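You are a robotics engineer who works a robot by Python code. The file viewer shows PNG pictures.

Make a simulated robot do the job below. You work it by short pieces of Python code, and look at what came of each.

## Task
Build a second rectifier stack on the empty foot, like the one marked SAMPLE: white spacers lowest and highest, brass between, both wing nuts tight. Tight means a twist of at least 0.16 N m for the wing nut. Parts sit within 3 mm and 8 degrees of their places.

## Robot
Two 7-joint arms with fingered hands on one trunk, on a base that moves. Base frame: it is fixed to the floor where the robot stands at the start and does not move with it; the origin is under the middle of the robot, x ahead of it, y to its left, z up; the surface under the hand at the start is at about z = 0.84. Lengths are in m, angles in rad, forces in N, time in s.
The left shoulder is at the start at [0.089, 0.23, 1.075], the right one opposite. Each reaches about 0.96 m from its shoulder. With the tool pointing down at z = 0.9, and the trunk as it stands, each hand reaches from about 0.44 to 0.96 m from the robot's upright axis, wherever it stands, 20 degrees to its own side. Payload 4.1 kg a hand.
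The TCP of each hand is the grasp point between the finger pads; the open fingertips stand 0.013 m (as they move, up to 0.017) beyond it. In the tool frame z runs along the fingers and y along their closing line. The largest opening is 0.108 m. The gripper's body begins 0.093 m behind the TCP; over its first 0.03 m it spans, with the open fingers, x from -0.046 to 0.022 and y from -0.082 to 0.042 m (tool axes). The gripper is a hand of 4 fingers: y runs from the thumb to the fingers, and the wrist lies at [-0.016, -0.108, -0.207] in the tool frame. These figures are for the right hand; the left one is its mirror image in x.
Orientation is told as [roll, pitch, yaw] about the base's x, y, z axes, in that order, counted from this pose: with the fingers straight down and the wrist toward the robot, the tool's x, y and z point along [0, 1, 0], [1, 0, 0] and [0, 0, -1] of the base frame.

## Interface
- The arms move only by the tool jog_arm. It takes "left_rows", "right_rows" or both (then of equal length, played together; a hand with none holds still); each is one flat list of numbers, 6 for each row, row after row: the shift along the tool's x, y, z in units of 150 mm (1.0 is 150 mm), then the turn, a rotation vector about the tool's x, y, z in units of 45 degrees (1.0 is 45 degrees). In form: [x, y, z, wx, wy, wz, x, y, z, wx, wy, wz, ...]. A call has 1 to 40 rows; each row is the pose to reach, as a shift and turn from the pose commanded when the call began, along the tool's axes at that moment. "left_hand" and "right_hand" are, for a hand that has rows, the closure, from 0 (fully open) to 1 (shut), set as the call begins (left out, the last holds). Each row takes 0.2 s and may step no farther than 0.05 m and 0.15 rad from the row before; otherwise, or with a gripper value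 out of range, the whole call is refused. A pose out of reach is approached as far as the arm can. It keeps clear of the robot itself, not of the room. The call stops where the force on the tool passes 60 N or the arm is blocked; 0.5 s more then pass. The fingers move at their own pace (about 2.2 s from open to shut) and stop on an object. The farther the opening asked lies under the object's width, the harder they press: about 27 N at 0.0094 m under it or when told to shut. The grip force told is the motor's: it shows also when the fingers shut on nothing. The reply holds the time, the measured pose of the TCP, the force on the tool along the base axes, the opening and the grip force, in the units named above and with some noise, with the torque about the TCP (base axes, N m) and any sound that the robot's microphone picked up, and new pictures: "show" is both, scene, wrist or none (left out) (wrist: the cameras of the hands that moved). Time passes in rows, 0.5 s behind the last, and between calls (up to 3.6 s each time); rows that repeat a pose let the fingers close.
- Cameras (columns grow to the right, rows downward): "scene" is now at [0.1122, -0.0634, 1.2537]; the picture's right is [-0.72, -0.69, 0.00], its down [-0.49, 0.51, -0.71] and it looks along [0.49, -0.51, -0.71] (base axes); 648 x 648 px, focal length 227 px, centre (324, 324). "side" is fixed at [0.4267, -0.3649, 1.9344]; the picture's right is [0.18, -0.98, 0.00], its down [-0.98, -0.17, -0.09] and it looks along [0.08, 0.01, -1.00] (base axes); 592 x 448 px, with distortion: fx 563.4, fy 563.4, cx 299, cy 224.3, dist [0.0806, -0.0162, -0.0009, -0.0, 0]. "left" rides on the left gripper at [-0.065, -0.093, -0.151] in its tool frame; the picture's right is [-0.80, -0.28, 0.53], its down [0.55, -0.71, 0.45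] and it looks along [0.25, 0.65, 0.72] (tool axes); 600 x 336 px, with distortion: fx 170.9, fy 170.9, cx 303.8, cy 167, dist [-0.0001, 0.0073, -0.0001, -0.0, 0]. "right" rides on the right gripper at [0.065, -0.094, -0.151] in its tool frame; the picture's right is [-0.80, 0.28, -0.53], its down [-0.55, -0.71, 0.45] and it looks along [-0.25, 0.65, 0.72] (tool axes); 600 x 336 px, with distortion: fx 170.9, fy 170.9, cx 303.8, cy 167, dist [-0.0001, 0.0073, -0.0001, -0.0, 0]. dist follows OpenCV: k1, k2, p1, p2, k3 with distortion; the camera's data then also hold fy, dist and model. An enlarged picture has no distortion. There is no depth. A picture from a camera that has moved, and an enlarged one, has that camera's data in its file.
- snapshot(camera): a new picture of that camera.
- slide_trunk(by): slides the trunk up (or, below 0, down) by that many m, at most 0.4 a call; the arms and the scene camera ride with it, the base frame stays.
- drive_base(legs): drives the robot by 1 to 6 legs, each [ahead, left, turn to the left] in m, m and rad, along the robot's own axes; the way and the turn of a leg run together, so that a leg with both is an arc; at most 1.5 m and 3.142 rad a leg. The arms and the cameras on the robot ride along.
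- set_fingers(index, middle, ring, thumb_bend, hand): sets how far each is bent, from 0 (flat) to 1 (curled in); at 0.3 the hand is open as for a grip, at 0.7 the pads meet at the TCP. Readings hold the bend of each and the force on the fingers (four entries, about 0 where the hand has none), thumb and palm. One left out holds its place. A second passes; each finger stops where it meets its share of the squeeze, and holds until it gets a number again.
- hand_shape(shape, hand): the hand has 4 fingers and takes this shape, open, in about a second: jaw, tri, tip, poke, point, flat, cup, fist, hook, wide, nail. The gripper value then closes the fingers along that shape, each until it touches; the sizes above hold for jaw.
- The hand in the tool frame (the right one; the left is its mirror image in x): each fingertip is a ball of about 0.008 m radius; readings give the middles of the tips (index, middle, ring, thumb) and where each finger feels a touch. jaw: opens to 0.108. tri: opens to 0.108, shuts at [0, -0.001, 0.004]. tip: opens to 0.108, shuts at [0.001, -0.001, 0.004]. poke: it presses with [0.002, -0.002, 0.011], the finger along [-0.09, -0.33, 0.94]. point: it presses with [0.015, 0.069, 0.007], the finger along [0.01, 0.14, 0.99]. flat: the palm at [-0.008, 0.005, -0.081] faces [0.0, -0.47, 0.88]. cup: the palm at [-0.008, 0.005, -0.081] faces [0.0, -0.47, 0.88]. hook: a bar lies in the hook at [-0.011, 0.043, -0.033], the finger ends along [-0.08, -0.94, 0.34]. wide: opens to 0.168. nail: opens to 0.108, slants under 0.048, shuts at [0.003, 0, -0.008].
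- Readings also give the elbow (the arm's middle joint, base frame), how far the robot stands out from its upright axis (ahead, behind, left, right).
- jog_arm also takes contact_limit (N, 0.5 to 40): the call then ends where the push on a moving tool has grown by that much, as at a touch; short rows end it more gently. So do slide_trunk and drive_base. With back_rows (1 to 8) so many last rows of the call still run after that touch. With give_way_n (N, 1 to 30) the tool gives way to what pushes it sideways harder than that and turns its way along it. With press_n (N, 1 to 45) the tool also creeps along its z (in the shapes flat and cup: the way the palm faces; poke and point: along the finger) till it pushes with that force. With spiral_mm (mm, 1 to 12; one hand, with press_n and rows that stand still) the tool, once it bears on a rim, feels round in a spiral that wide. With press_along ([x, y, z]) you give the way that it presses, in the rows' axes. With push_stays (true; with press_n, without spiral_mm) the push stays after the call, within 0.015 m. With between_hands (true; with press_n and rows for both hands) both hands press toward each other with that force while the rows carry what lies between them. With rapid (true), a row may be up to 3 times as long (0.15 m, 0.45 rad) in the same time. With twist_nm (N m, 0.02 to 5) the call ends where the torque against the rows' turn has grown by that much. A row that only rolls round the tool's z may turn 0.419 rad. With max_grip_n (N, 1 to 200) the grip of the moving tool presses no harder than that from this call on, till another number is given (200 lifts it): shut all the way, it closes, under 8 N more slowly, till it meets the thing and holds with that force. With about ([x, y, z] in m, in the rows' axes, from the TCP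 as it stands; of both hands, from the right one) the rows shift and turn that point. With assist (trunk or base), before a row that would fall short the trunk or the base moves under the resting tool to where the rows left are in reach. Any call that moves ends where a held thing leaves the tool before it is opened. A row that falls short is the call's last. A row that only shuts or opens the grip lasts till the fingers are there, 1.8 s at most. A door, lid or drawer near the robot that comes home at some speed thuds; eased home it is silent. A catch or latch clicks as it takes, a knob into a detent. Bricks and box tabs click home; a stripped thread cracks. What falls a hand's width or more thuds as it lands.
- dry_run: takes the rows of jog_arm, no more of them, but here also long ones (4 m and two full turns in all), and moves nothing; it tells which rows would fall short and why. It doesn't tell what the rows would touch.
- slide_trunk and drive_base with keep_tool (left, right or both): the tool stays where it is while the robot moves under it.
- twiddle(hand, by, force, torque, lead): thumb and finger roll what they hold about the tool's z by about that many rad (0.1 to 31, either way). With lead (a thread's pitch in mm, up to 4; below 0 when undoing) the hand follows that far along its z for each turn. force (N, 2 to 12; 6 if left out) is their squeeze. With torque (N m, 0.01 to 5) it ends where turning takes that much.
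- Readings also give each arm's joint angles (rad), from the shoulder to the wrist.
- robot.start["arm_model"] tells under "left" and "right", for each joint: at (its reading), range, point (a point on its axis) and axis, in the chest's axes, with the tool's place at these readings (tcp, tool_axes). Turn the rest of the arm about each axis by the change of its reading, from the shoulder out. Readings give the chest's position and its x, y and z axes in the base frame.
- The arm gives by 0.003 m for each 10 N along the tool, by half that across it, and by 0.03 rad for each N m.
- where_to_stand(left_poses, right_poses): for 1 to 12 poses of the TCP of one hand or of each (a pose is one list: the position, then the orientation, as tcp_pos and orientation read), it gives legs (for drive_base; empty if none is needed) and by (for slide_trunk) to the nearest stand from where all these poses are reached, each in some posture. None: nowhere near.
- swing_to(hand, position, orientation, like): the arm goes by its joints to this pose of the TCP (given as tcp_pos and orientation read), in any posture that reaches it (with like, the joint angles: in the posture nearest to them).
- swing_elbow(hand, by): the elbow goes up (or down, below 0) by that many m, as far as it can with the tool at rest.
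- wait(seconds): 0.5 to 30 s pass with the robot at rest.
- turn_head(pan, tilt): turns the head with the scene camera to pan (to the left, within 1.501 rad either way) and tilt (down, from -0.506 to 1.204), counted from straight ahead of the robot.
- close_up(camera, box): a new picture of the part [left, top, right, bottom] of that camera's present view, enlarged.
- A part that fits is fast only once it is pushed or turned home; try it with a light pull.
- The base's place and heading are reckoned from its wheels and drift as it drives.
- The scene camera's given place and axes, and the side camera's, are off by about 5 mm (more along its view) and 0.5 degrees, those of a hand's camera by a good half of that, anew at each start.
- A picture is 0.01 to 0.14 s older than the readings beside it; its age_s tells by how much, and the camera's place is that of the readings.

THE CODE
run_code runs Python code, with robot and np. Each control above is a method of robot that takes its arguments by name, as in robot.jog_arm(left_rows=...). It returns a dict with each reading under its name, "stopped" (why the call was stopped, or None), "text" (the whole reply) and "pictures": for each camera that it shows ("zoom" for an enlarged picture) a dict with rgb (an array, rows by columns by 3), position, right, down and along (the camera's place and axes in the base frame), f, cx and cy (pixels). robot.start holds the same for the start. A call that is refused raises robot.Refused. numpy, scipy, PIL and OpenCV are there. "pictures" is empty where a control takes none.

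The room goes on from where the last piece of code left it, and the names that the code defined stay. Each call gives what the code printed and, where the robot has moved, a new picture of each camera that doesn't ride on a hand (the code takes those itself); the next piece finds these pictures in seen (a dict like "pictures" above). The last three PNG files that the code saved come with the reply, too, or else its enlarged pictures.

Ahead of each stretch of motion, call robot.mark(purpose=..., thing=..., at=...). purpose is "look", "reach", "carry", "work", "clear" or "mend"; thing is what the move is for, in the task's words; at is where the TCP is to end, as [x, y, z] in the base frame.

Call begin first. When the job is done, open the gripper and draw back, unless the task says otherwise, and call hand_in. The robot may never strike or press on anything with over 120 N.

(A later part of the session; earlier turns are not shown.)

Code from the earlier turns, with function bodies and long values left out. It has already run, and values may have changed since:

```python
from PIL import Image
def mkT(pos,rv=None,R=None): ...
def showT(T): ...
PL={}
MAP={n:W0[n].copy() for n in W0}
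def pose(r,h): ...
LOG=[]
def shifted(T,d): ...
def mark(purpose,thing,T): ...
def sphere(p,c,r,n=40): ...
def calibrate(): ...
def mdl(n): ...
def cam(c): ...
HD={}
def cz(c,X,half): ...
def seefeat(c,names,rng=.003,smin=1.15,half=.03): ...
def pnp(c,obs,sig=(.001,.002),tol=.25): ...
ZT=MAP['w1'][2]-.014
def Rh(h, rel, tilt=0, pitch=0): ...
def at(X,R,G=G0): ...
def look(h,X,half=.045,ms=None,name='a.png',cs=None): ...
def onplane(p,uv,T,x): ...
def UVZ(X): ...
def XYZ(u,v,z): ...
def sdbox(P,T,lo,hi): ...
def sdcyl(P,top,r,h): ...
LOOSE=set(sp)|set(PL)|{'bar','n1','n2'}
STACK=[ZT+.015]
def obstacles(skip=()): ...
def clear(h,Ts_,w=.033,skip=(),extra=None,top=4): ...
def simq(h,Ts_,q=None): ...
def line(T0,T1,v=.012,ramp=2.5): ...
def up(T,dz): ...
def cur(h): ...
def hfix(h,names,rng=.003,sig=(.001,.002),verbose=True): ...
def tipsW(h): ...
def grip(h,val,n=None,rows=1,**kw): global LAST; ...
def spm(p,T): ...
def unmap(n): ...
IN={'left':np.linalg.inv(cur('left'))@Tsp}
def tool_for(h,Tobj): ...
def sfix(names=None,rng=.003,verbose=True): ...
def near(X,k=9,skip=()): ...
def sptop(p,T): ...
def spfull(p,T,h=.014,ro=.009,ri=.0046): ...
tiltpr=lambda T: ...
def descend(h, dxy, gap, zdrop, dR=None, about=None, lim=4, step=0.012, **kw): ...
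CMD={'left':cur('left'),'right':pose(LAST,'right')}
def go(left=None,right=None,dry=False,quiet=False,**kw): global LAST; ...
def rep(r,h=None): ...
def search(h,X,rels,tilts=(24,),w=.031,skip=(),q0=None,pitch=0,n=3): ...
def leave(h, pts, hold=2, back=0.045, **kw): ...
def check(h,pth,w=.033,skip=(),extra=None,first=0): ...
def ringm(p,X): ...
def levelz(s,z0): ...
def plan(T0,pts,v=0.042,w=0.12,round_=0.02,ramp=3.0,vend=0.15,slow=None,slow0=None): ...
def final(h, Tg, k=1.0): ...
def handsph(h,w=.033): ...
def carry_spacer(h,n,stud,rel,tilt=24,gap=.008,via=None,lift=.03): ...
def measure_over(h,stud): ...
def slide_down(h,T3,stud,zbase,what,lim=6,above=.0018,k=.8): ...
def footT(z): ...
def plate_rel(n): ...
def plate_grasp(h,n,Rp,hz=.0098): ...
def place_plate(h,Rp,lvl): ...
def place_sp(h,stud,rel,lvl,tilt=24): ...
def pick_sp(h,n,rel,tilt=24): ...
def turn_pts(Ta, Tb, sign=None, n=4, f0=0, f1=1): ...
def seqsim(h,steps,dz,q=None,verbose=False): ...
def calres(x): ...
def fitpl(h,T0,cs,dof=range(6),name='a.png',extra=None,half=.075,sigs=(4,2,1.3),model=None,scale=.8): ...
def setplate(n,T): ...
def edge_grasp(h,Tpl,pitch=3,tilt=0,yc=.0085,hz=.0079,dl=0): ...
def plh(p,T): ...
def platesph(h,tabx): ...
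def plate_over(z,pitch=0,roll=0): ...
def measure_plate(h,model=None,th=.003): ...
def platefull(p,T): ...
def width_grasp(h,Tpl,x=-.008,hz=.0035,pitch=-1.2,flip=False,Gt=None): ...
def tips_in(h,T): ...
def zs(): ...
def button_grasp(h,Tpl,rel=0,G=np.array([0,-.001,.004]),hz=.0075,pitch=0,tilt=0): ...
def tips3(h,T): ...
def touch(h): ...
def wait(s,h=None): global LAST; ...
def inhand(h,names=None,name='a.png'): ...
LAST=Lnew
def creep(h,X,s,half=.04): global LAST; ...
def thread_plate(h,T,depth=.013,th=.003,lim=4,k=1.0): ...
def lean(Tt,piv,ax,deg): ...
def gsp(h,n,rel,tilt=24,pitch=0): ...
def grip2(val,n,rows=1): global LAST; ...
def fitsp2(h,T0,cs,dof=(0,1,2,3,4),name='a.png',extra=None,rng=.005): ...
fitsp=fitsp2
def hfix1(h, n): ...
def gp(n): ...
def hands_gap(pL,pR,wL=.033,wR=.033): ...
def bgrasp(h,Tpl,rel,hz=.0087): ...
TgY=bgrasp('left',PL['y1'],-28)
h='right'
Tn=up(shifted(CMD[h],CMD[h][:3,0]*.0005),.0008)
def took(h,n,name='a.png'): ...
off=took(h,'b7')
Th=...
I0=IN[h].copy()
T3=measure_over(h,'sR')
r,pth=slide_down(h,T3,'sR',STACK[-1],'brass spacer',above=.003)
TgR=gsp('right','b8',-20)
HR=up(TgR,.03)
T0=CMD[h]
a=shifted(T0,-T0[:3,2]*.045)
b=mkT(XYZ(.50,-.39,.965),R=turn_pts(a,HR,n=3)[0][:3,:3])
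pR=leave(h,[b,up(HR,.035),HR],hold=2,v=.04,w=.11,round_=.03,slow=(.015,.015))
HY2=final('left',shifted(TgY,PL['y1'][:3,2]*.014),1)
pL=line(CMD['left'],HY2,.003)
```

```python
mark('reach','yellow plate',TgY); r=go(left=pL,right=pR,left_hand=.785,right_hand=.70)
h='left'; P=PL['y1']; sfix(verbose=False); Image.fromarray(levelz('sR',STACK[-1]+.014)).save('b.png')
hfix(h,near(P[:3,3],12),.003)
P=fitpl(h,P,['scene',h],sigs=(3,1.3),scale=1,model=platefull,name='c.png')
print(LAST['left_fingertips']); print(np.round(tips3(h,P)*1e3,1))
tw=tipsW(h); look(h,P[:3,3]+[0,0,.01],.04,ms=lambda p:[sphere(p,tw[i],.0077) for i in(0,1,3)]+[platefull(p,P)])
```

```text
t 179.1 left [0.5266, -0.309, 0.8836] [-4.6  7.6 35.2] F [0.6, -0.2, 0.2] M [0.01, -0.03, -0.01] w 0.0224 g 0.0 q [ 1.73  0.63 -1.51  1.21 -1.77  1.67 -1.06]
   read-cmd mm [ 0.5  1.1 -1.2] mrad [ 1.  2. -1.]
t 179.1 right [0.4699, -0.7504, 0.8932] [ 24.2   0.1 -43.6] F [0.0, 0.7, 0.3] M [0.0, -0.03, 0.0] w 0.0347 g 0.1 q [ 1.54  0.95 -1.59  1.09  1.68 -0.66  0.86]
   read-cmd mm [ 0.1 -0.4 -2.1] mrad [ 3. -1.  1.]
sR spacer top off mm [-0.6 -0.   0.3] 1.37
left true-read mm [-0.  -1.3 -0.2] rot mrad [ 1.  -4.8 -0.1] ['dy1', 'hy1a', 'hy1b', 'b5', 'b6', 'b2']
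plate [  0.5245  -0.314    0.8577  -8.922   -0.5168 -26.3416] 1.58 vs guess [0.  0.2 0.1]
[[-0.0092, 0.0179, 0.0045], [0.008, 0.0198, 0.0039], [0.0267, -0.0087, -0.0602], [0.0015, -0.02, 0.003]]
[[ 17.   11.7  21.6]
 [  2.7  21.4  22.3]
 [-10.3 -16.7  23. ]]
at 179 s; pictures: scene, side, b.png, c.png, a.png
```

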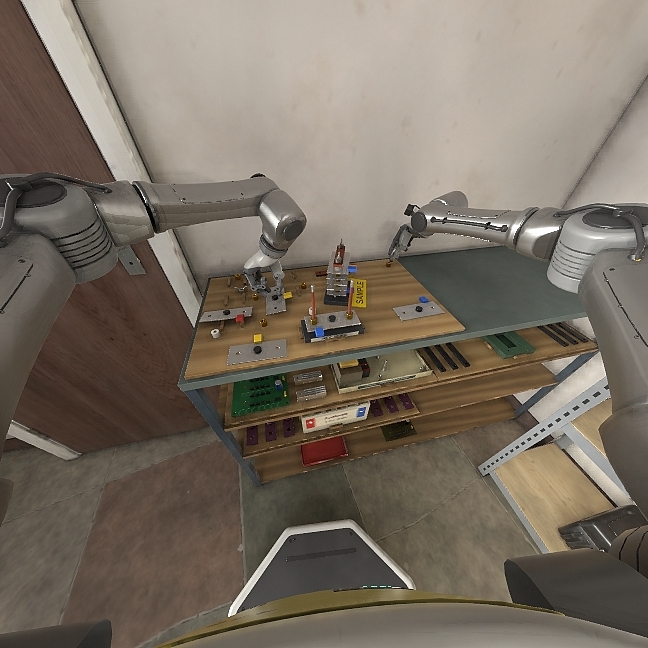

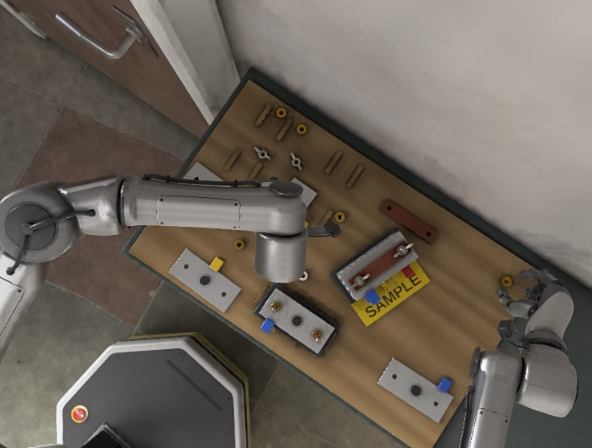

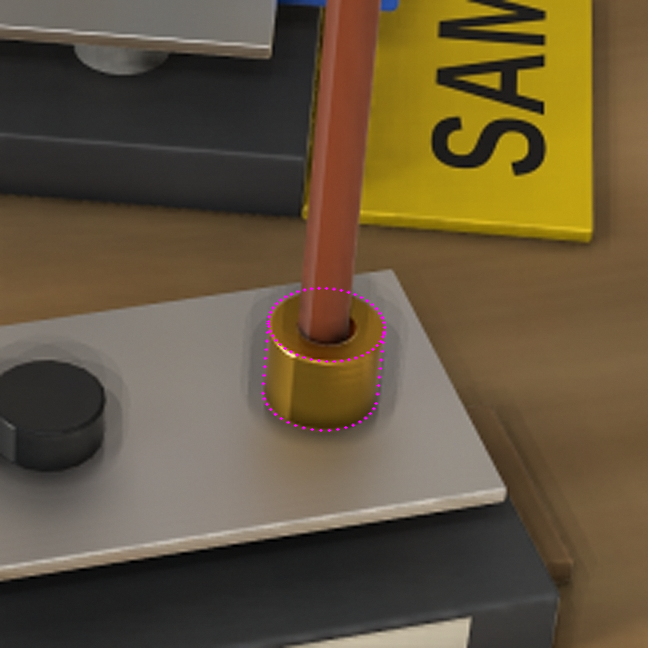

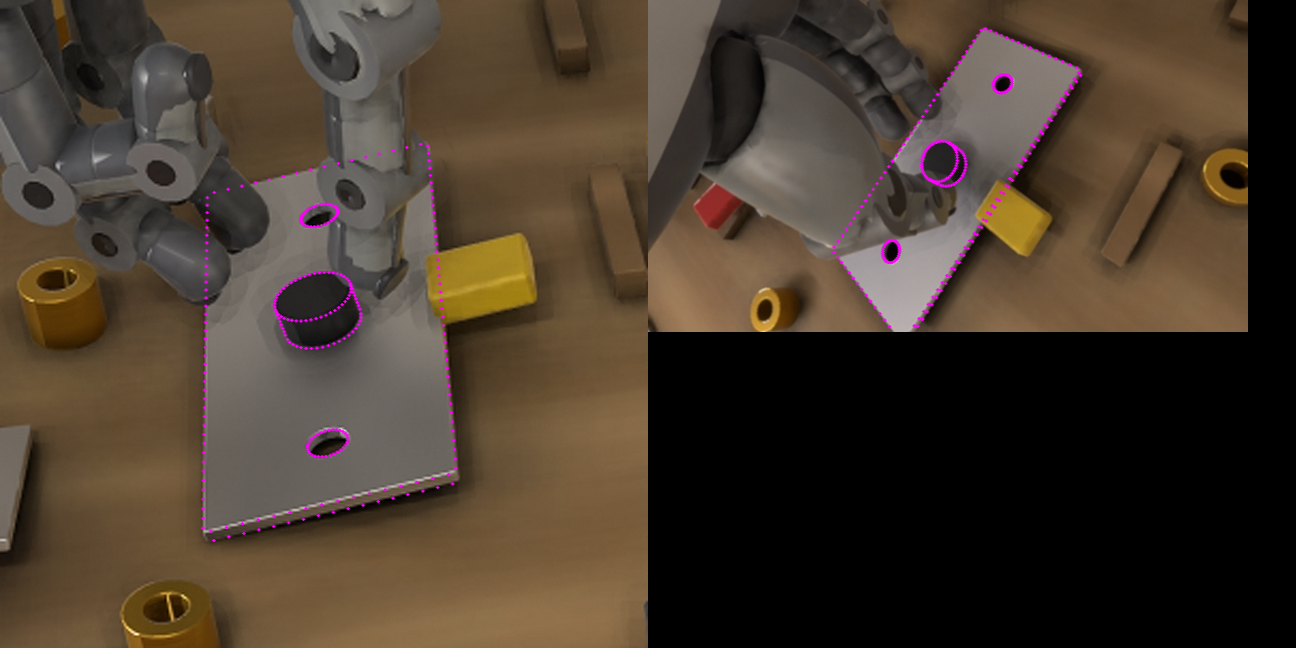

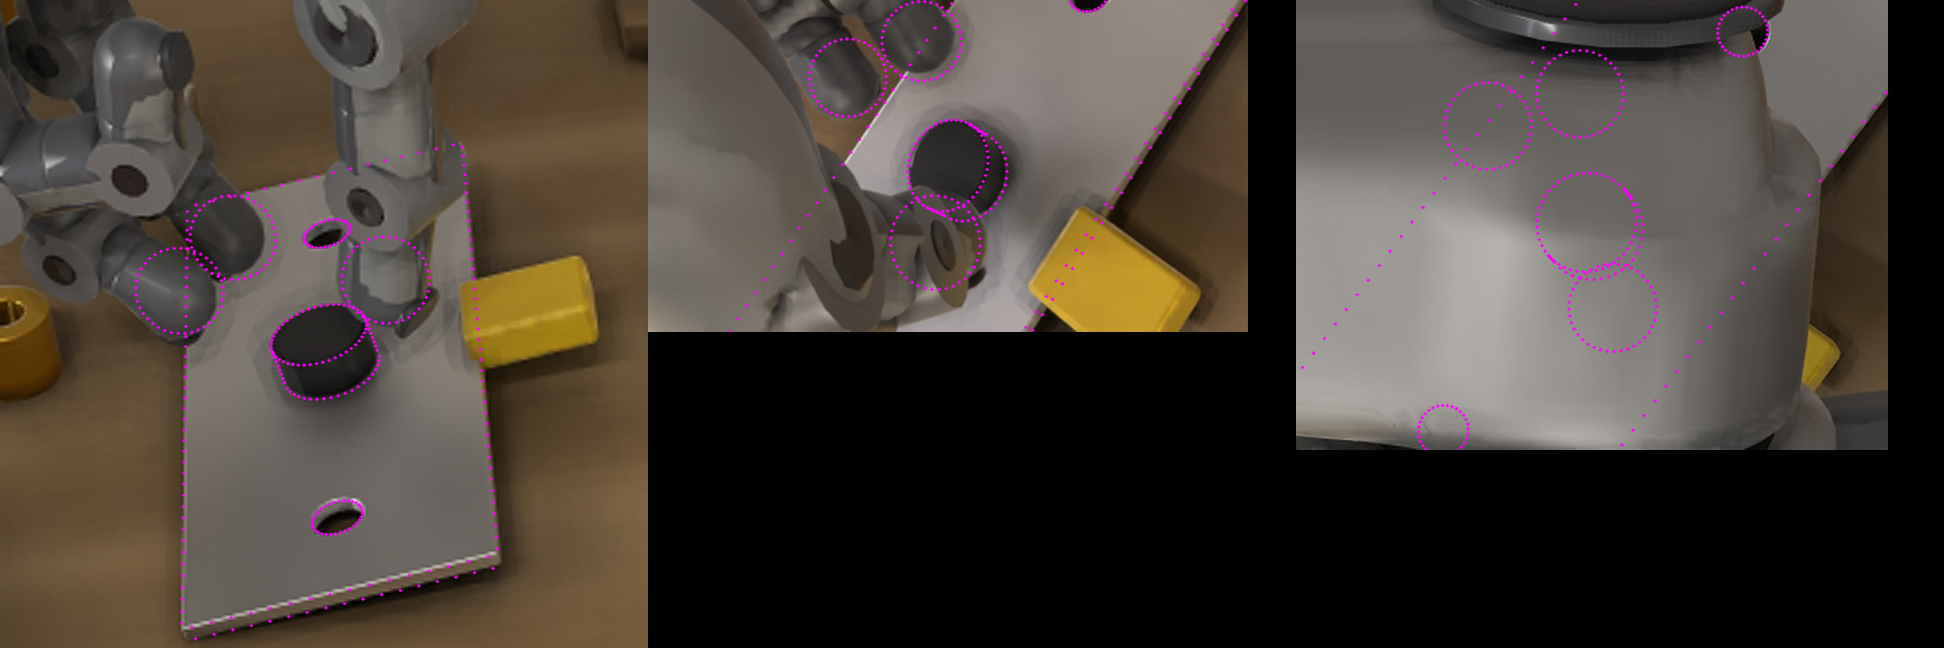

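```python
setplate('y1',P)
Tn=shifted(CMD[h],P[:3,:3]@[.0002,0,-.0148]); pth=plan(CMD[h],[shifted(Tn,P[:3,2]*.008),Tn],v=.004,round_=.004)
mark('reach','yellow plate',Tn); r=go(left=pth,contact_limit=3.5); touch(h)
hfix(h,near(P[:3,3],12),.003); T=fitpl(h,P,['scene',h],sigs=(3,1.3),scale=1,model=platefull); print(np.round(tips3(h,T)*1e3,1))
```

```text
t 181.1 left [0.5259, -0.3106, 0.8717] [-4.6  7.6 35.2] F [0.0, 0.3, -0.4] M [-0.02, 0.03, -0.03] w 0.0228 g 0.1 q [ 1.71  0.62 -1.52  1.21 -1.78  1.66 -1.05]
  STOPPED stopped in row 7 (left hand): the force on the tool changed by as much as was asked; the commanded pose now lies on the row's line, as far along as the tool got
   read-cmd mm [ 0.4  1.4 -0.2] mrad [ 1.  2. -1.]
touch-centre [None, None, None, [-5.0, -4.2, 9.4]] [0.1, 0.0, 0.1, 0.0, 0.5, 0.1] [[-9.2, 17.9, 4.5], [8.0, 19.8, 3.9], [26.7, -8.7, -60.2], [1.5, -20.0, 3.0]]
left true-read mm [ 0.5 -1.8 -0.6] rot mrad [ 0.5 -0.6 -1.1] ['hy1a', 'b5', 'b6', 'b2']
plate [  0.5245  -0.3139   0.8578  -7.9662  -1.0973 -26.1536] 1.51 vs guess [0.  0.1 0.1]
[[ 17.8  11.7   8.6]
 [  3.6  21.5   9.2]
 [ -9.5 -16.7  10.8]]
at 181 s; pictures: scene, side, a.png
```

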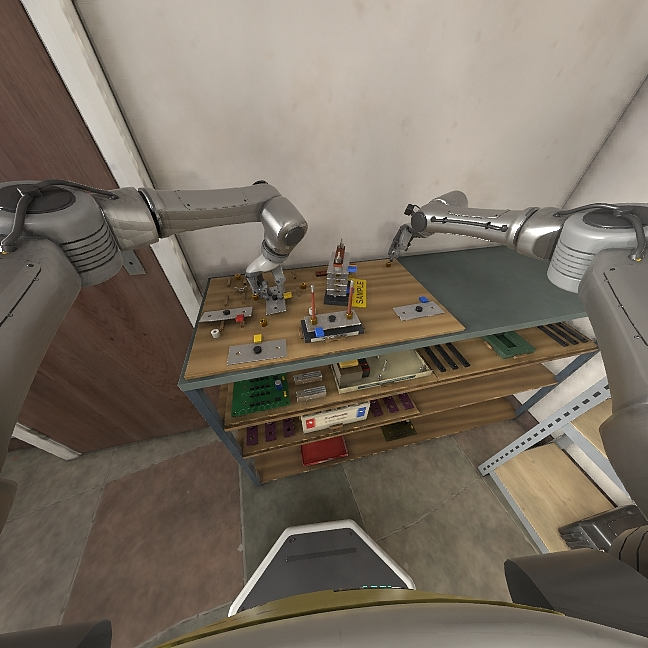

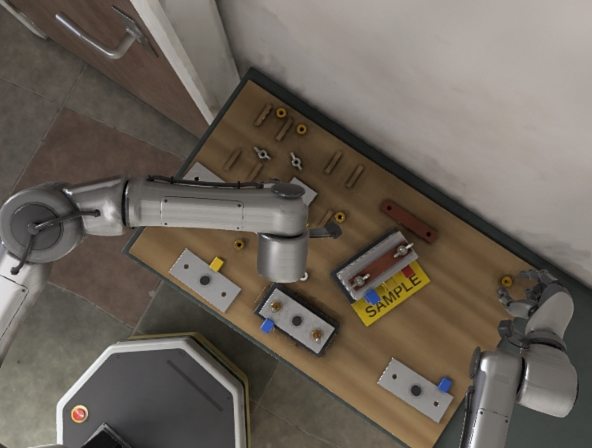

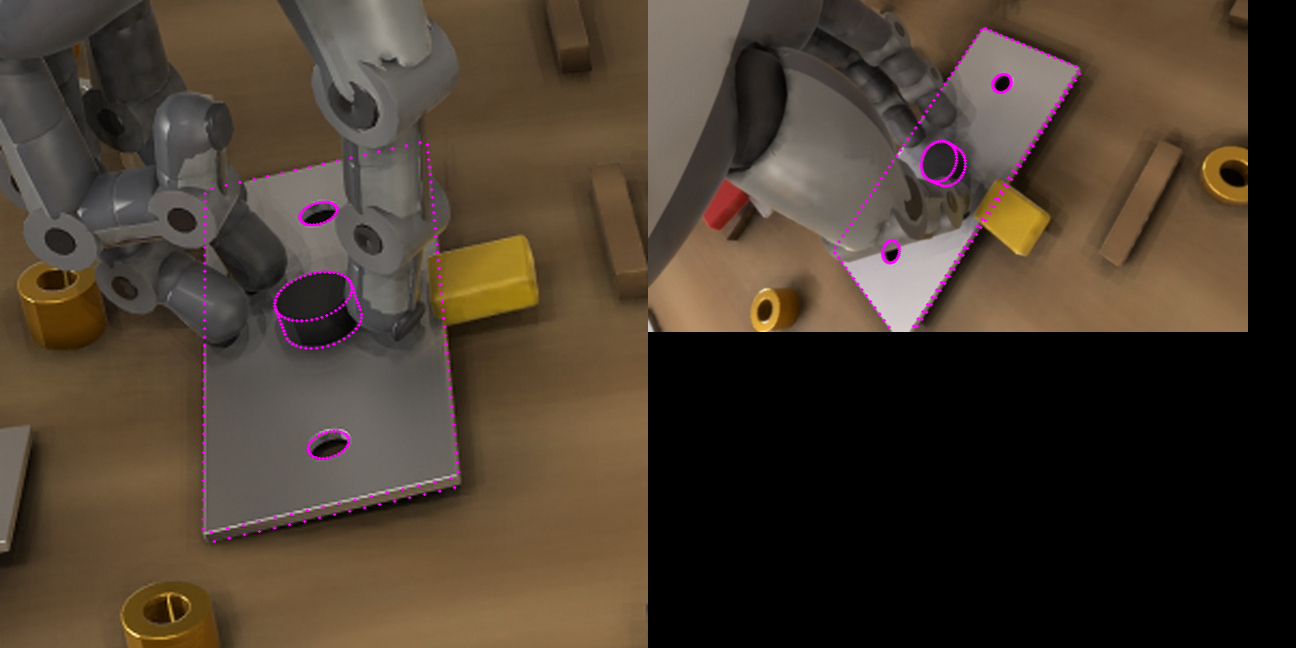

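```python
off0=(pose(LAST,h)-CMD[h])[:3,3]
r=grip(h,1,12,rows=5,press_n=3); touch(h)
hfix(h,near(P[:3,3],12,['hy1a','hy1b','dy1']),.003); T=fitpl(h,T,['scene',h],sigs=(3,1.3),scale=1,model=platefull,name='b.png'); print(np.round(tips3(h,T)*1e3,1)); IN[h]=np.linalg.inv(cur(h))@T; print(showT(IN[h]))
CMD[h]=shifted(pose(LAST,h),-off0*[1,1,0]); unmap('y1')
def inhand(h,name='a.png',cams=None):
    hfix(h,near(cur(h)[:3,3],12),.003,verbose=False); touch(h)
    T=fitpl(h,cur(h)@IN[h],cams or ['scene',h,'side'],sigs=(9,6,3,1.3),scale=1,model=platefull,name=name); IN[h]=np.linalg.inv(cur(h))@T
    print('tips in plate',np.round(tips3(h,T)*1e3,1).tolist(),'IN',showT(IN[h])); return T
if r['left_finger_force']>8:
    pth=[up(CMD[h],z) for z in (.002,.005,.009,.013,.017,.021,.024,.026)]
    mark('carry','yellow plate',pth[-1]); r=go(left=pth); IN[h]=shifted(IN[h],[0,0,.005]); T=inhand(h,cams=['scene',h])
```

```text
t 183.6 left [0.5258, -0.3108, 0.8718] [-4.6  7.6 35.2] F [-0.4, 0.4, 2.2] M [0.02, 0.01, 0.0] w 0.0102 g 12.0 q [ 1.71  0.62 -1.52  1.21 -1.78  1.66 -1.05]
  tips [-0.0104, 0.011, 0.0029] [-0.0002, -0.0115, 0.0026] [4.3, 6.4, 0.0, 0.0, 10.2, 0.0]
touch-centre [[3.9, -4.8, 2.7], [-2.9, -3.9, 1.7], None, [0.5, 4.9, 3.5]] [4.3, 6.4, 0.0, 0.0, 10.2, 0.0] [[-10.4, 11.0, 2.9], [10.2, 11.8, 3.9], [27.6, -4.9, -70.2], [-0.2, -11.5, 2.6]]
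left true-read mm [ 0.5 -1.7 -0.4] rot mrad [ 1.   0.3 -0.9] ['b5', 'b6', 'b2', 'b1']
plate [  0.526   -0.3128   0.8577  -8.5148  -0.4252 -25.0098] 1.38 vs guess [ 1.5  1.1 -0.1]
[[ 14.7   2.8  10.7]
 [ -2.9  13.6   9.6]
 [ -5.3 -11.8  11.1]]
[   0.001     0.0014    0.0136 -179.6955    0.1055  150.5404]
t 185.2 left [0.5253, -0.3118, 0.8823] [-4.6  7.6 35.2] F [-0.7, -0.5, 0.3] M [-0.01, 0.0, -0.02] w 0.0001 g 2.6 q [ 1.73  0.63 -1.51  1.21 -1.77  1.67 -1.06]
  STOPPED stopped in row 6 (left hand): the held thing left the tool; the commanded pose is now the measured one
   read-cmd mm [0. 0. 0.] mrad [0. 0. 0.]
touch-centre [None, None, None, None] [0.1, 0.0, 0.0, 0.0, 0.0, 0.0] [[-10.1, 6.4, 4.4], [10.2, 5.6, 4.0], [26.8, -7.6, -60.5], [-0.3, -6.7, 2.9]]
plate [  0.5271  -0.317    0.858  -10.0162  -0.2288 -22.9839] 1.55 vs guess [ 1.9 -3.6 -6.1]
tips in plate [[9.0, -0.3, 20.6], [-8.7, 9.6, 21.2], [-6.2, -6.4, 22.0]] IN [ -0.0025   0.0017   0.025  179.02     0.1407 148.4639]
at 185 s; pictures: scene, side, b.png, a.png
```

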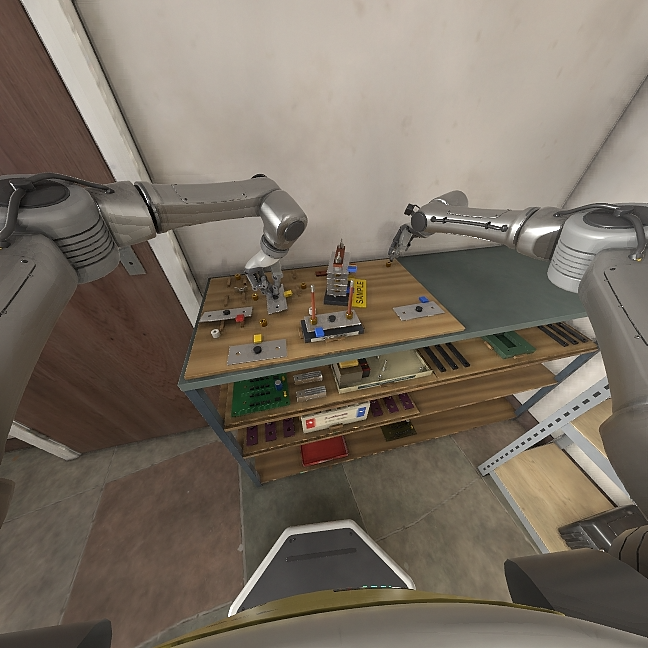

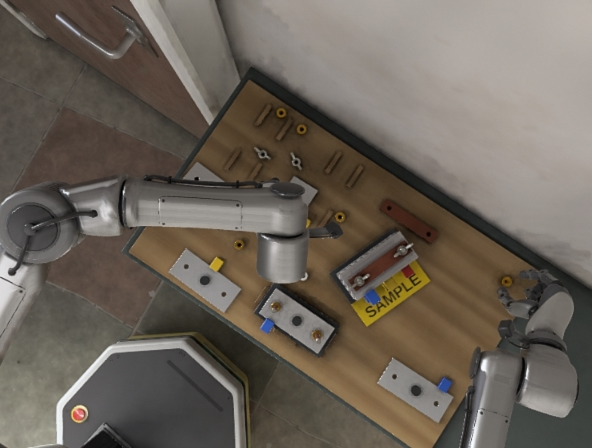

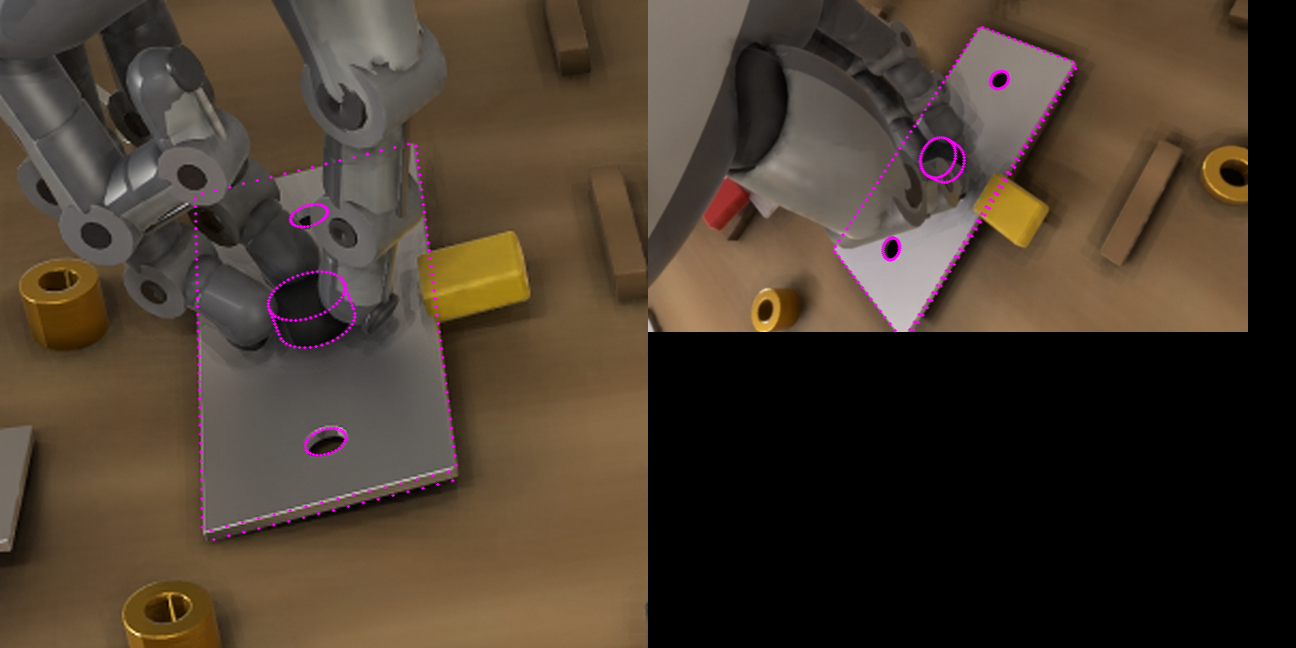

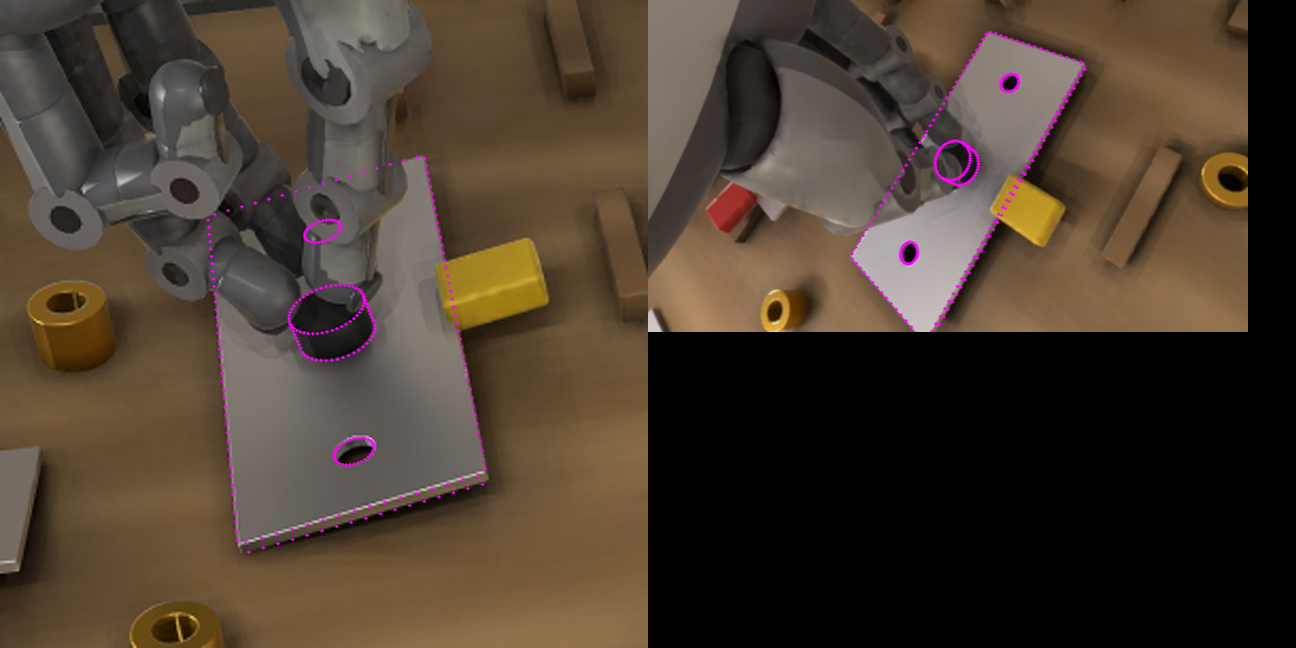

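```python
setplate('y1',T); LOOSE.add('y1'); P=T
TgY=bgrasp(h,P,-30,hz=.0082); G=final(h,TgY,1); print(np.round((G-CMD[h])[:3,3]*1e3,1))
a=shifted(G,P[:3,2]*.0125); pth=line(CMD[h],a,.002,) ; pth=[pth[min(i,len(pth)-1)] for i in range(max(3,len(pth)))]+[shifted(G,P[:3,2]*z) for z in(.009,.005,.002,.0005,-.0008)]
mark('mend','yellow plate',G); r=go(left=pth,left_hand=.785); touch(h)
hfix(h,near(P[:3,3],12),.003); T=fitpl(h,P,['scene',h],sigs=(3,1.3),scale=1,model=platefull); print(np.round(tips3(h,T)*1e3,1))
```

```text
[  2.3  -2.9 -12.5]
t 187.2 left [0.5263, -0.3153, 0.8709] [-5.2  8.5 36.6] F [-0.4, 0.5, 3.6] M [-0.01, 0.04, 0.0] w 0.0241 g 0.1 q [ 1.71  0.62 -1.51  1.19 -1.78  1.65 -1.04]
   read-cmd mm [-1.3 -0.4  1.9] mrad [ 1.  1. -1.]
touch-centre [[-4.0, 1.1, 9.3], None, None, [-3.6, -3.5, 10.2]] [0.7, 0.0, 0.0, 0.0, 2.5, 0.1] [[-8.4, 18.5, 4.1], [8.3, 18.9, 4.2], [26.8, -7.6, -60.5], [1.2, -19.6, 2.5]]
left true-read mm [1.1 0.1 0. ] rot mrad [ 0.6 -0.6  0.5] ['dy1', 'hy1b', 'b5', 'b6', 'b2', 'b1']
plate [  0.5271  -0.3171   0.8579  -9.6126  -0.4248 -22.8225] 1.54 vs guess [-0.  -0.1 -0.1]
[[ 16.2  11.4   9. ]
 [  1.9  20.2   8.9]
 [-11.3 -16.7  10.9]]
at 187 s; pictures: scene, side, a.png
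```

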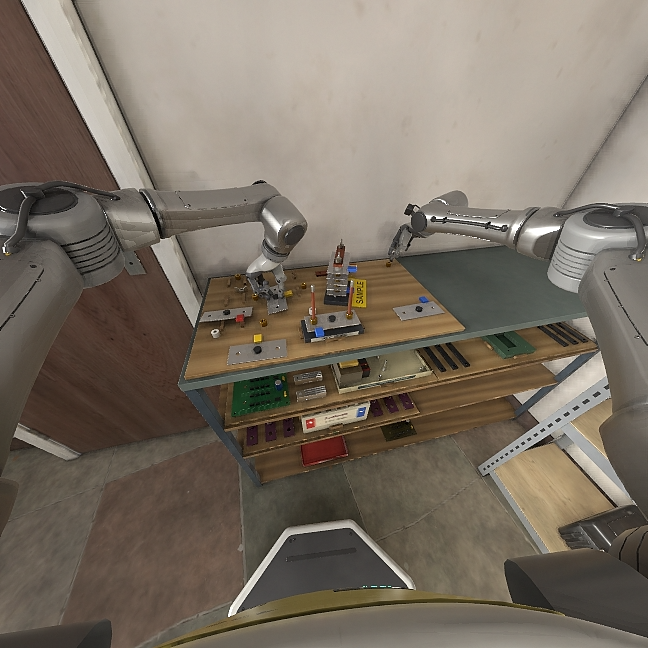

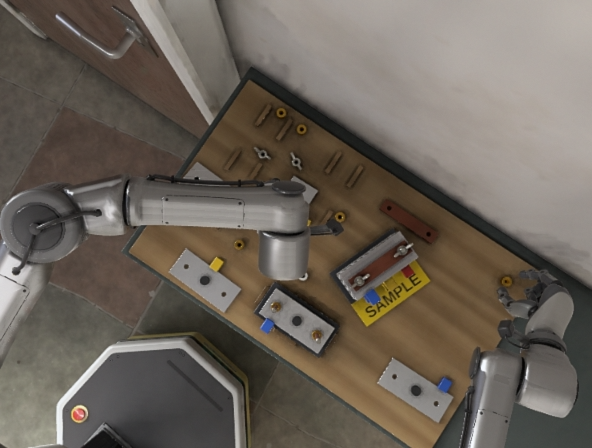

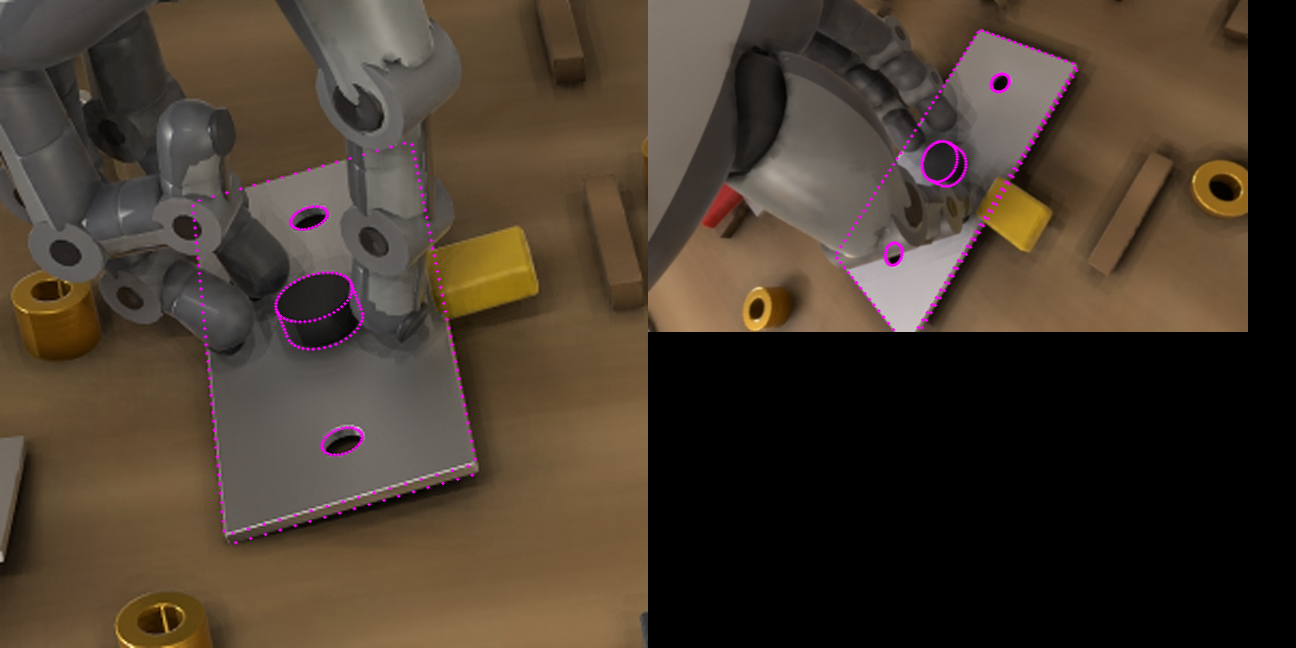

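```python
setplate('y1',T); r=grip(h,1,4,rows=1); touch(h)
if r['left_finger_force']<3: r=wait(.6,h); touch(h)
unmap('y1'); hfix(h,near(P[:3,3],12),.003); T=fitpl(h,T,['scene',h],sigs=(3,1.3),scale=1,model=platefull,name='b.png'); print(np.round(tips3(h,T)*1e3,1)); IN[h]=np.linalg.inv(cur(h))@T; print(showT(IN[h]))
Tsup=T.copy(); n_=P[:3,2]
pth=[shifted(CMD[h],n_*z) for z in (.0015,.003,.0045,.0058)]
mark('carry','yellow plate',pth[-1]); r=go(left=pth); T=inhand(h,cams=['scene',h]); print('plate moved',np.round((T-Tsup)[:3,3]*1e3,1))
```

```text
t 187.8 left [0.5262, -0.3153, 0.8713] [-5.2  8.7 36.5] F [0.3, 0.7, 5.8] M [-0.05, 0.04, -0.04] w 0.0124 g 0.1 q [ 1.71  0.62 -1.51  1.19 -1.77  1.65 -1.04]
  tips [-0.0093, 0.0142, 0.0044] [0.0004, -0.0161, 0.0029] [1.4, 0.8, 0.1, 0.1, 4.4, 0.0]
touch-centre [[4.3, -1.7, 5.8], [-3.5, -6.0, 1.6], None, [-2.9, -2.5, 9.4]] [1.4, 0.8, 0.1, 0.1, 4.4, 0.0] [[-9.3, 14.2, 4.4], [9.5, 12.5, 3.4], [26.8, -7.6, -60.5], [0.4, -16.1, 2.9]]
t 188.4 left [0.5264, -0.3153, 0.8709] [-5.2  8.7 36.5] F [0.1, 1.3, 4.7] M [-0.05, 0.04, -0.04] w 0.0117 g 4.3 q [ 1.71  0.62 -1.51  1.19 -1.77  1.65 -1.04]
touch-centre [[2.8, -3.6, 1.8], [-2.5, -4.5, 1.1], None, [-1.8, 1.9, 5.8]] [2.5, 2.1, 0.0, 0.0, 6.3, 0.1] [[-8.5, 12.3, 3.9], [8.5, 11.4, 4.0], [27.3, -6.3, -61.8], [0.0, -15.2, 2.9]]
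left true-read mm [ 1.   0.1 -0.1] rot mrad [ 0.7  0.4 -0.6] ['b5', 'b6', 'b2', 'b1', 'dy2']
plate [  0.5271  -0.3169   0.8578  -9.9062  -0.1601 -22.5571] 1.47 vs guess [ 0.1  0.1 -0.1]
[[ 13.2   5.7   9.2]
 [ -1.9  13.5   9.1]
 [ -8.1 -13.7  10.3]]
[   0.        0.0007    0.0132 -179.815     0.0495  149.4652]
t 189.8 left [0.5277, -0.3143, 0.8747] [-5.   8.5 36.6] F [0.3, 0.7, 0.8] M [0.02, 0.01, 0.0] w 0.0097 g 3.0 q [ 1.71  0.62 -1.51  1.19 -1.77  1.66 -1.04]
   read-cmd mm [-0.2 -0.4 -0. ] mrad [ 4.  1. -0.]
touch-centre [None, [-4.6, -3.5, 8.9], None, [0.0, 0.7, 8.0]] [0.0, 0.8, 0.1, 0.0, 0.9, 0.0] [[-8.6, 9.6, 3.2], [9.3, 10.8, 3.1], [27.0, -5.6, -66.9], [-0.9, -9.7, 1.6]]
plate [  0.5266  -0.3174   0.858   -9.9284  -0.2417 -21.8019] 1.46 vs guess [-0.6 -1.3 -4.3]
tips in plate [[12.2, 3.8, 14.4], [-2.5, 14.1, 14.6], [-4.4, -8.7, 16.1]] IN [ -0.0002   0.0001   0.0177 179.9765   0.2783 148.7823]
plate moved [-0.5 -0.5  0.2]
at 190 s; pictures: scene, side, b.png, a.png
```

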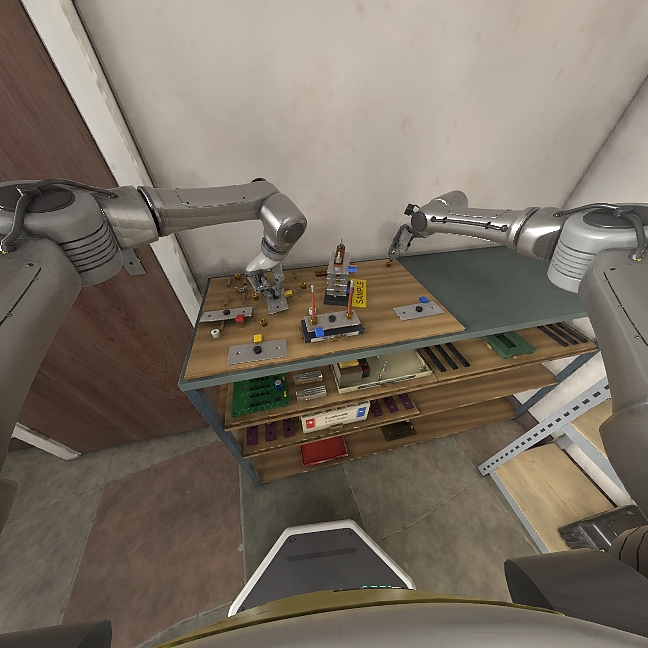

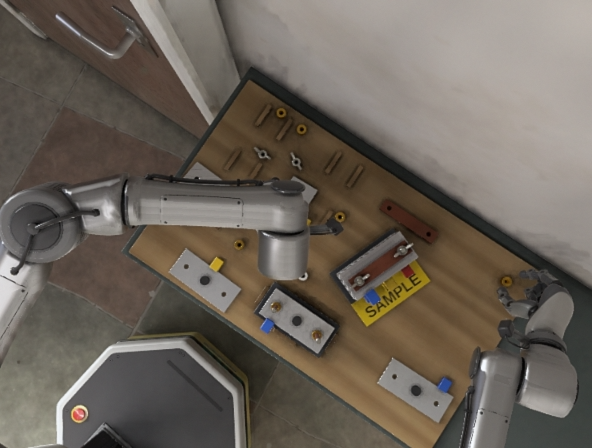

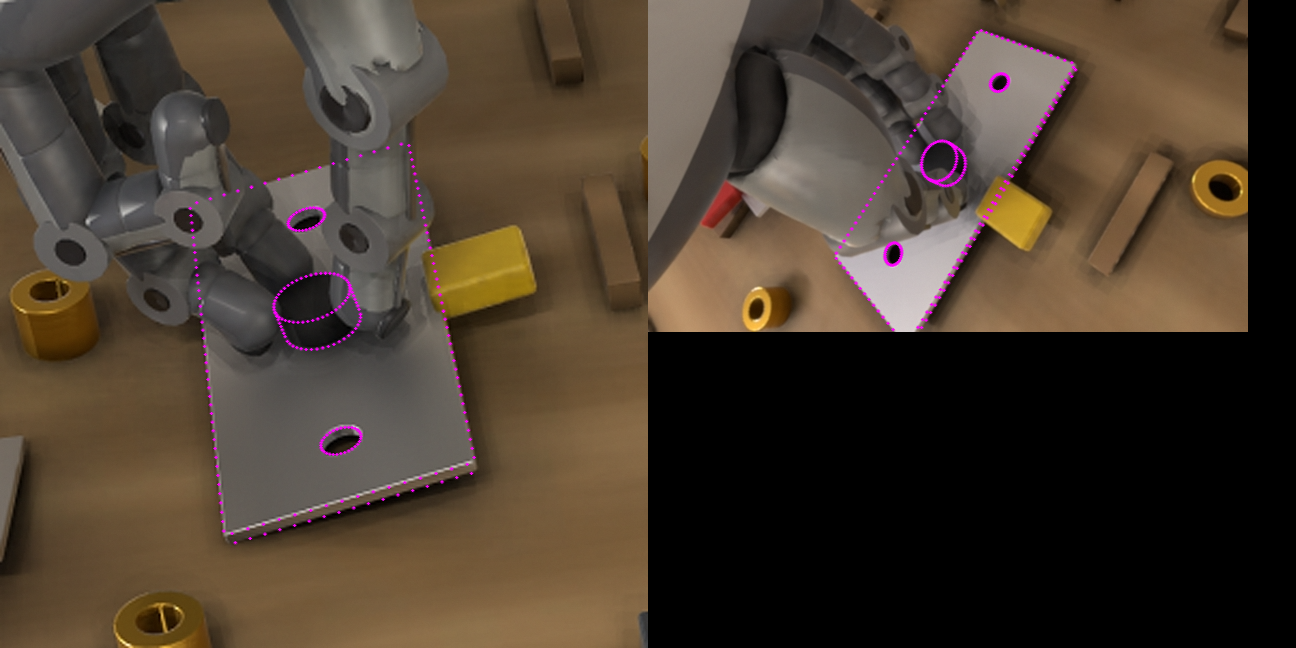

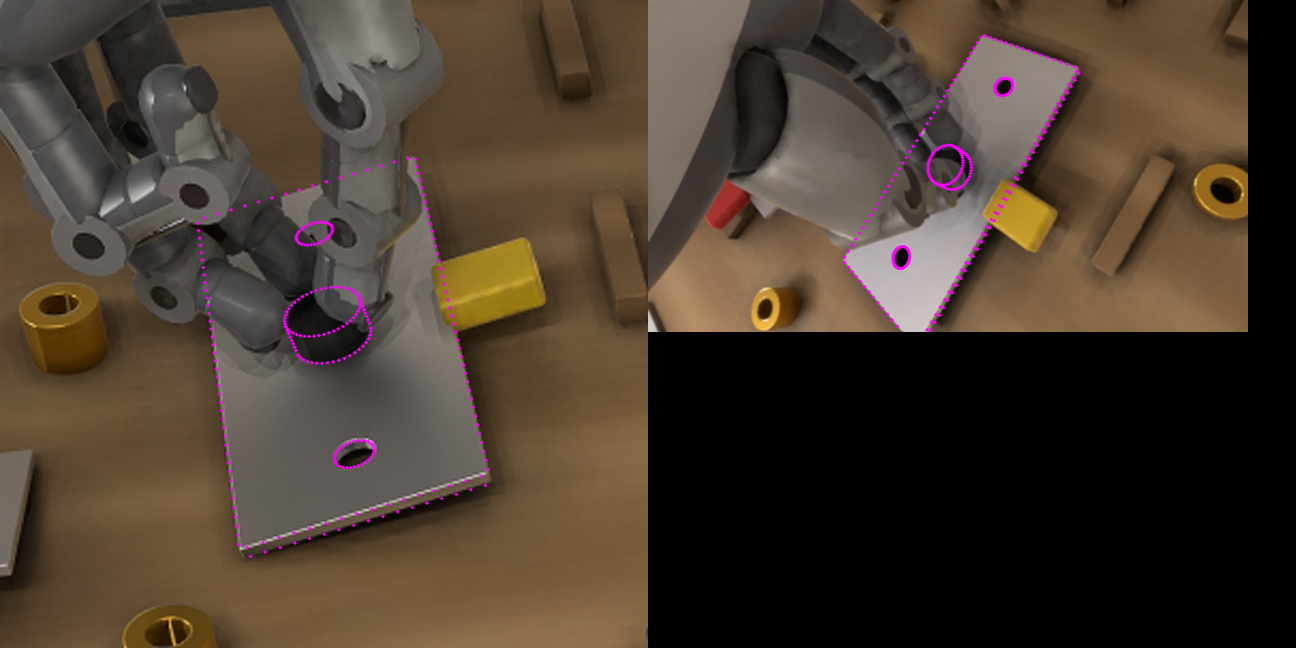

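```python
r=grip(h,1,10,rows=4); touch(h); T=inhand(h,cams=['scene',h]); print('plate moved',np.round((T-Tsup)[:3,3]*1e3,1))
def touch_in(h,T):
    t=LAST.get(h+'_touch',[None]*4); C=np.linalg.inv(T)@cur(h)
    for i in(0,1,3):
        if t[i]: x=(C@np.r_[t[i],1])[:3]*1e3; print('  contact',i,np.round(x,1),'r',round(np.hypot(*x[:2]),1),'az',round(np.degrees(np.arctan2(x[1],x[0]))))
touch_in(h,T)
```

```text
t 190.8 left [0.528, -0.3141, 0.875] [-5.   8.5 36.6] F [0.1, 1.6, 0.6] M [-0.02, 0.01, -0.03] w 0.0086 g 4.1 q [ 1.71  0.62 -1.51  1.19 -1.77  1.66 -1.04]
  tips [-0.0086, 0.0096, 0.0032] [-0.0018, -0.0084, 0.0018] [0.0, 1.0, 0.0, 0.0, 1.2, 0.0]
touch-centre [None, [-5.3, -3.1, 5.7], None, [0.5, -0.1, 8.1]] [0.0, 1.0, 0.0, 0.0, 1.2, 0.0] [[-8.6, 9.6, 3.2], [9.5, 10.4, 4.4], [26.5, -4.5, -68.1], [-1.8, -8.4, 1.8]]
touch-centre [None, [-5.3, -3.1, 5.7], None, [0.5, -0.1, 8.1]] [0.0, 1.0, 0.0, 0.0, 1.2, 0.0] [[-8.6, 9.6, 3.2], [9.5, 10.4, 4.4], [26.5, -4.5, -68.1], [-1.8, -8.4, 1.8]]
plate [  0.5267  -0.3175   0.858  -10.2211  -0.2417 -22.0096] 1.49 vs guess [-0.  -0.2 -0.4]
tips in plate [[12.1, 3.9, 14.8], [-3.0, 14.0, 13.7], [-3.0, -8.0, 16.2]] IN [ -0.0004  -0.       0.0181 179.6758   0.2512 148.9723]
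plate moved [-0.5 -0.6  0.2]
  contact 1 [-0.1  8.6  8. ] r 8.6 az 91
  contact 3 [-3.6 -7.8  8.1] r 8.6 az -115
at 191 s; pictures: scene, side, a.png
```

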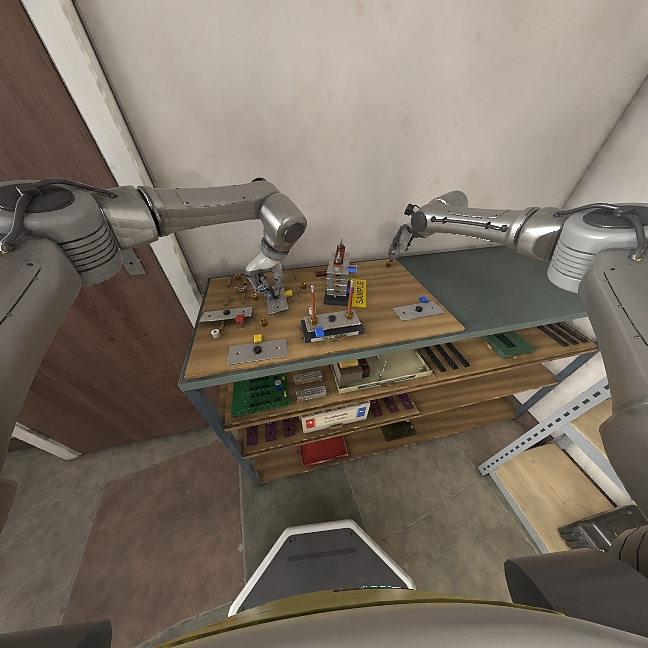

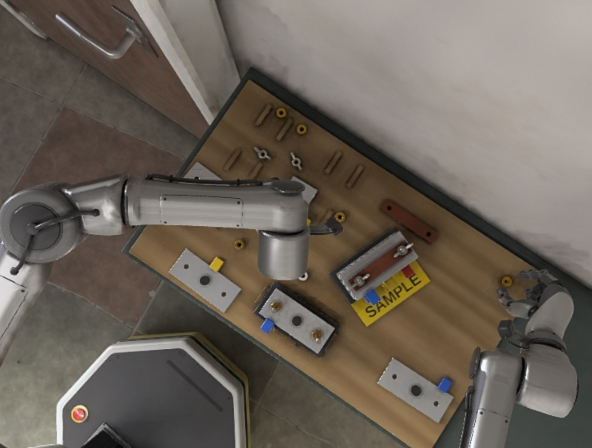

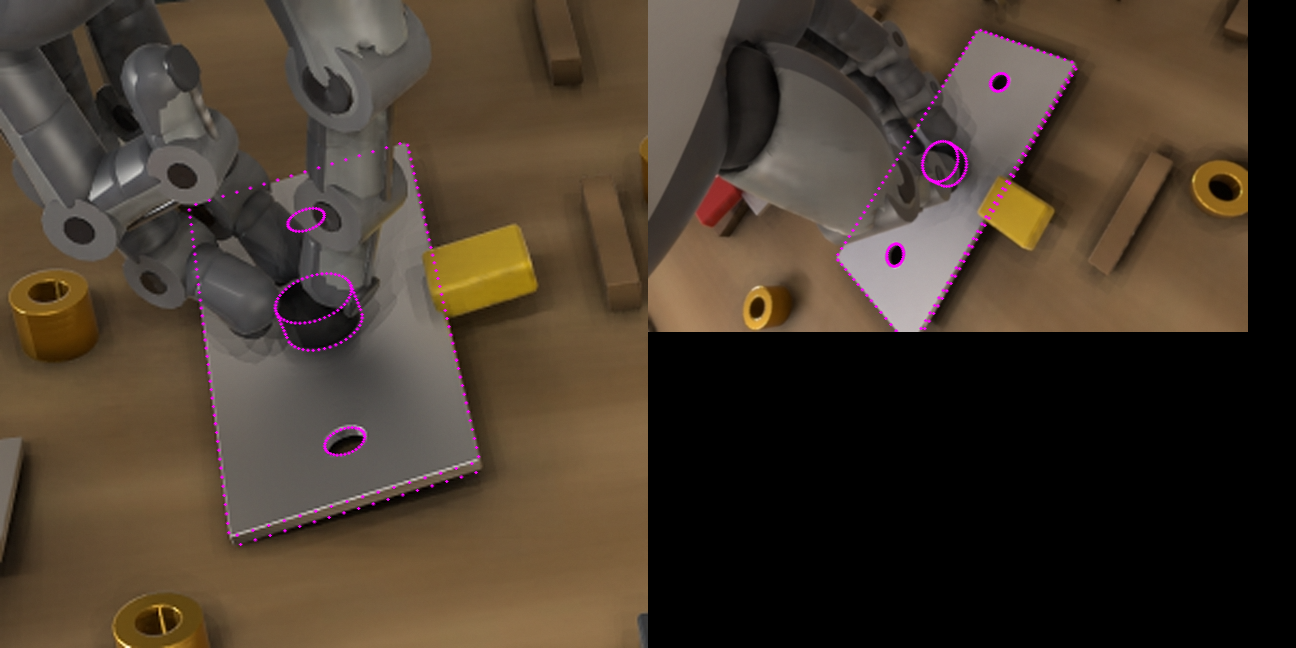

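```python
print(LAST['left_bend']); 
def fingers(h,**kw):
    global LAST
    r=robot.set_fingers(hand=h,**kw); LAST=r; LOG.append({k:v for k,v in r.items() if k!='pictures'}); HD.clear(); rep(r,h); print(r[h+'_bend'],r[h+'_shape']); return r
r=fingers(h,index=.76,middle=.76,thumb_bend=.76); T=inhand(h,cams=['scene',h]); print('plate moved',np.round((T-Tsup)[:3,3]*1e3,1)); touch_in(h,T)
```

```text
[0.7, 0.69, 1.0, 0.67]
t 191.6 left [0.5265, -0.3136, 0.8752] [-5.   8.5 36.6] F [0.5, 0.2, 1.5] M [-0.01, 0.02, -0.02] w 0.0011 g 6.7 q [ 1.71  0.62 -1.51  1.19 -1.77  1.66 -1.04]
[0.71, 0.7, 1.0, 0.69] fingers
touch-centre [[4.1, -0.5, 7.8], [-5.1, -2.9, 7.9], None, [0.8, 0.4, 10.0]] [3.1, 2.7, 0.1, 0.0, 6.8, 0.0] [[-8.3, 7.2, 1.7], [9.8, 9.0, 2.7], [26.5, -4.5, -68.1], [-0.9, -8.7, 1.1]]
plate [  0.5264  -0.318    0.8583  -9.6076  -0.8045 -21.7019] 1.51 vs guess [-0.4 -0.5  0.1]
tips in plate [[10.9, 2.8, 16.2], [-3.6, 13.7, 15.3], [-3.6, -7.0, 17.0]] IN [  -0.0006   -0.0007    0.0181 -179.6945    0.8485  148.7705]
plate moved [-0.7 -1.1  0.6]
  contact 0 [7.  4.5 8.4] r 8.3 az 32
  contact 1 [-0.9  8.6  7.4] r 8.6 az 96
  contact 3 [-4.3 -6.2  7.1] r 7.6 az -124
at 192 s; pictures: scene, side, a.png
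```

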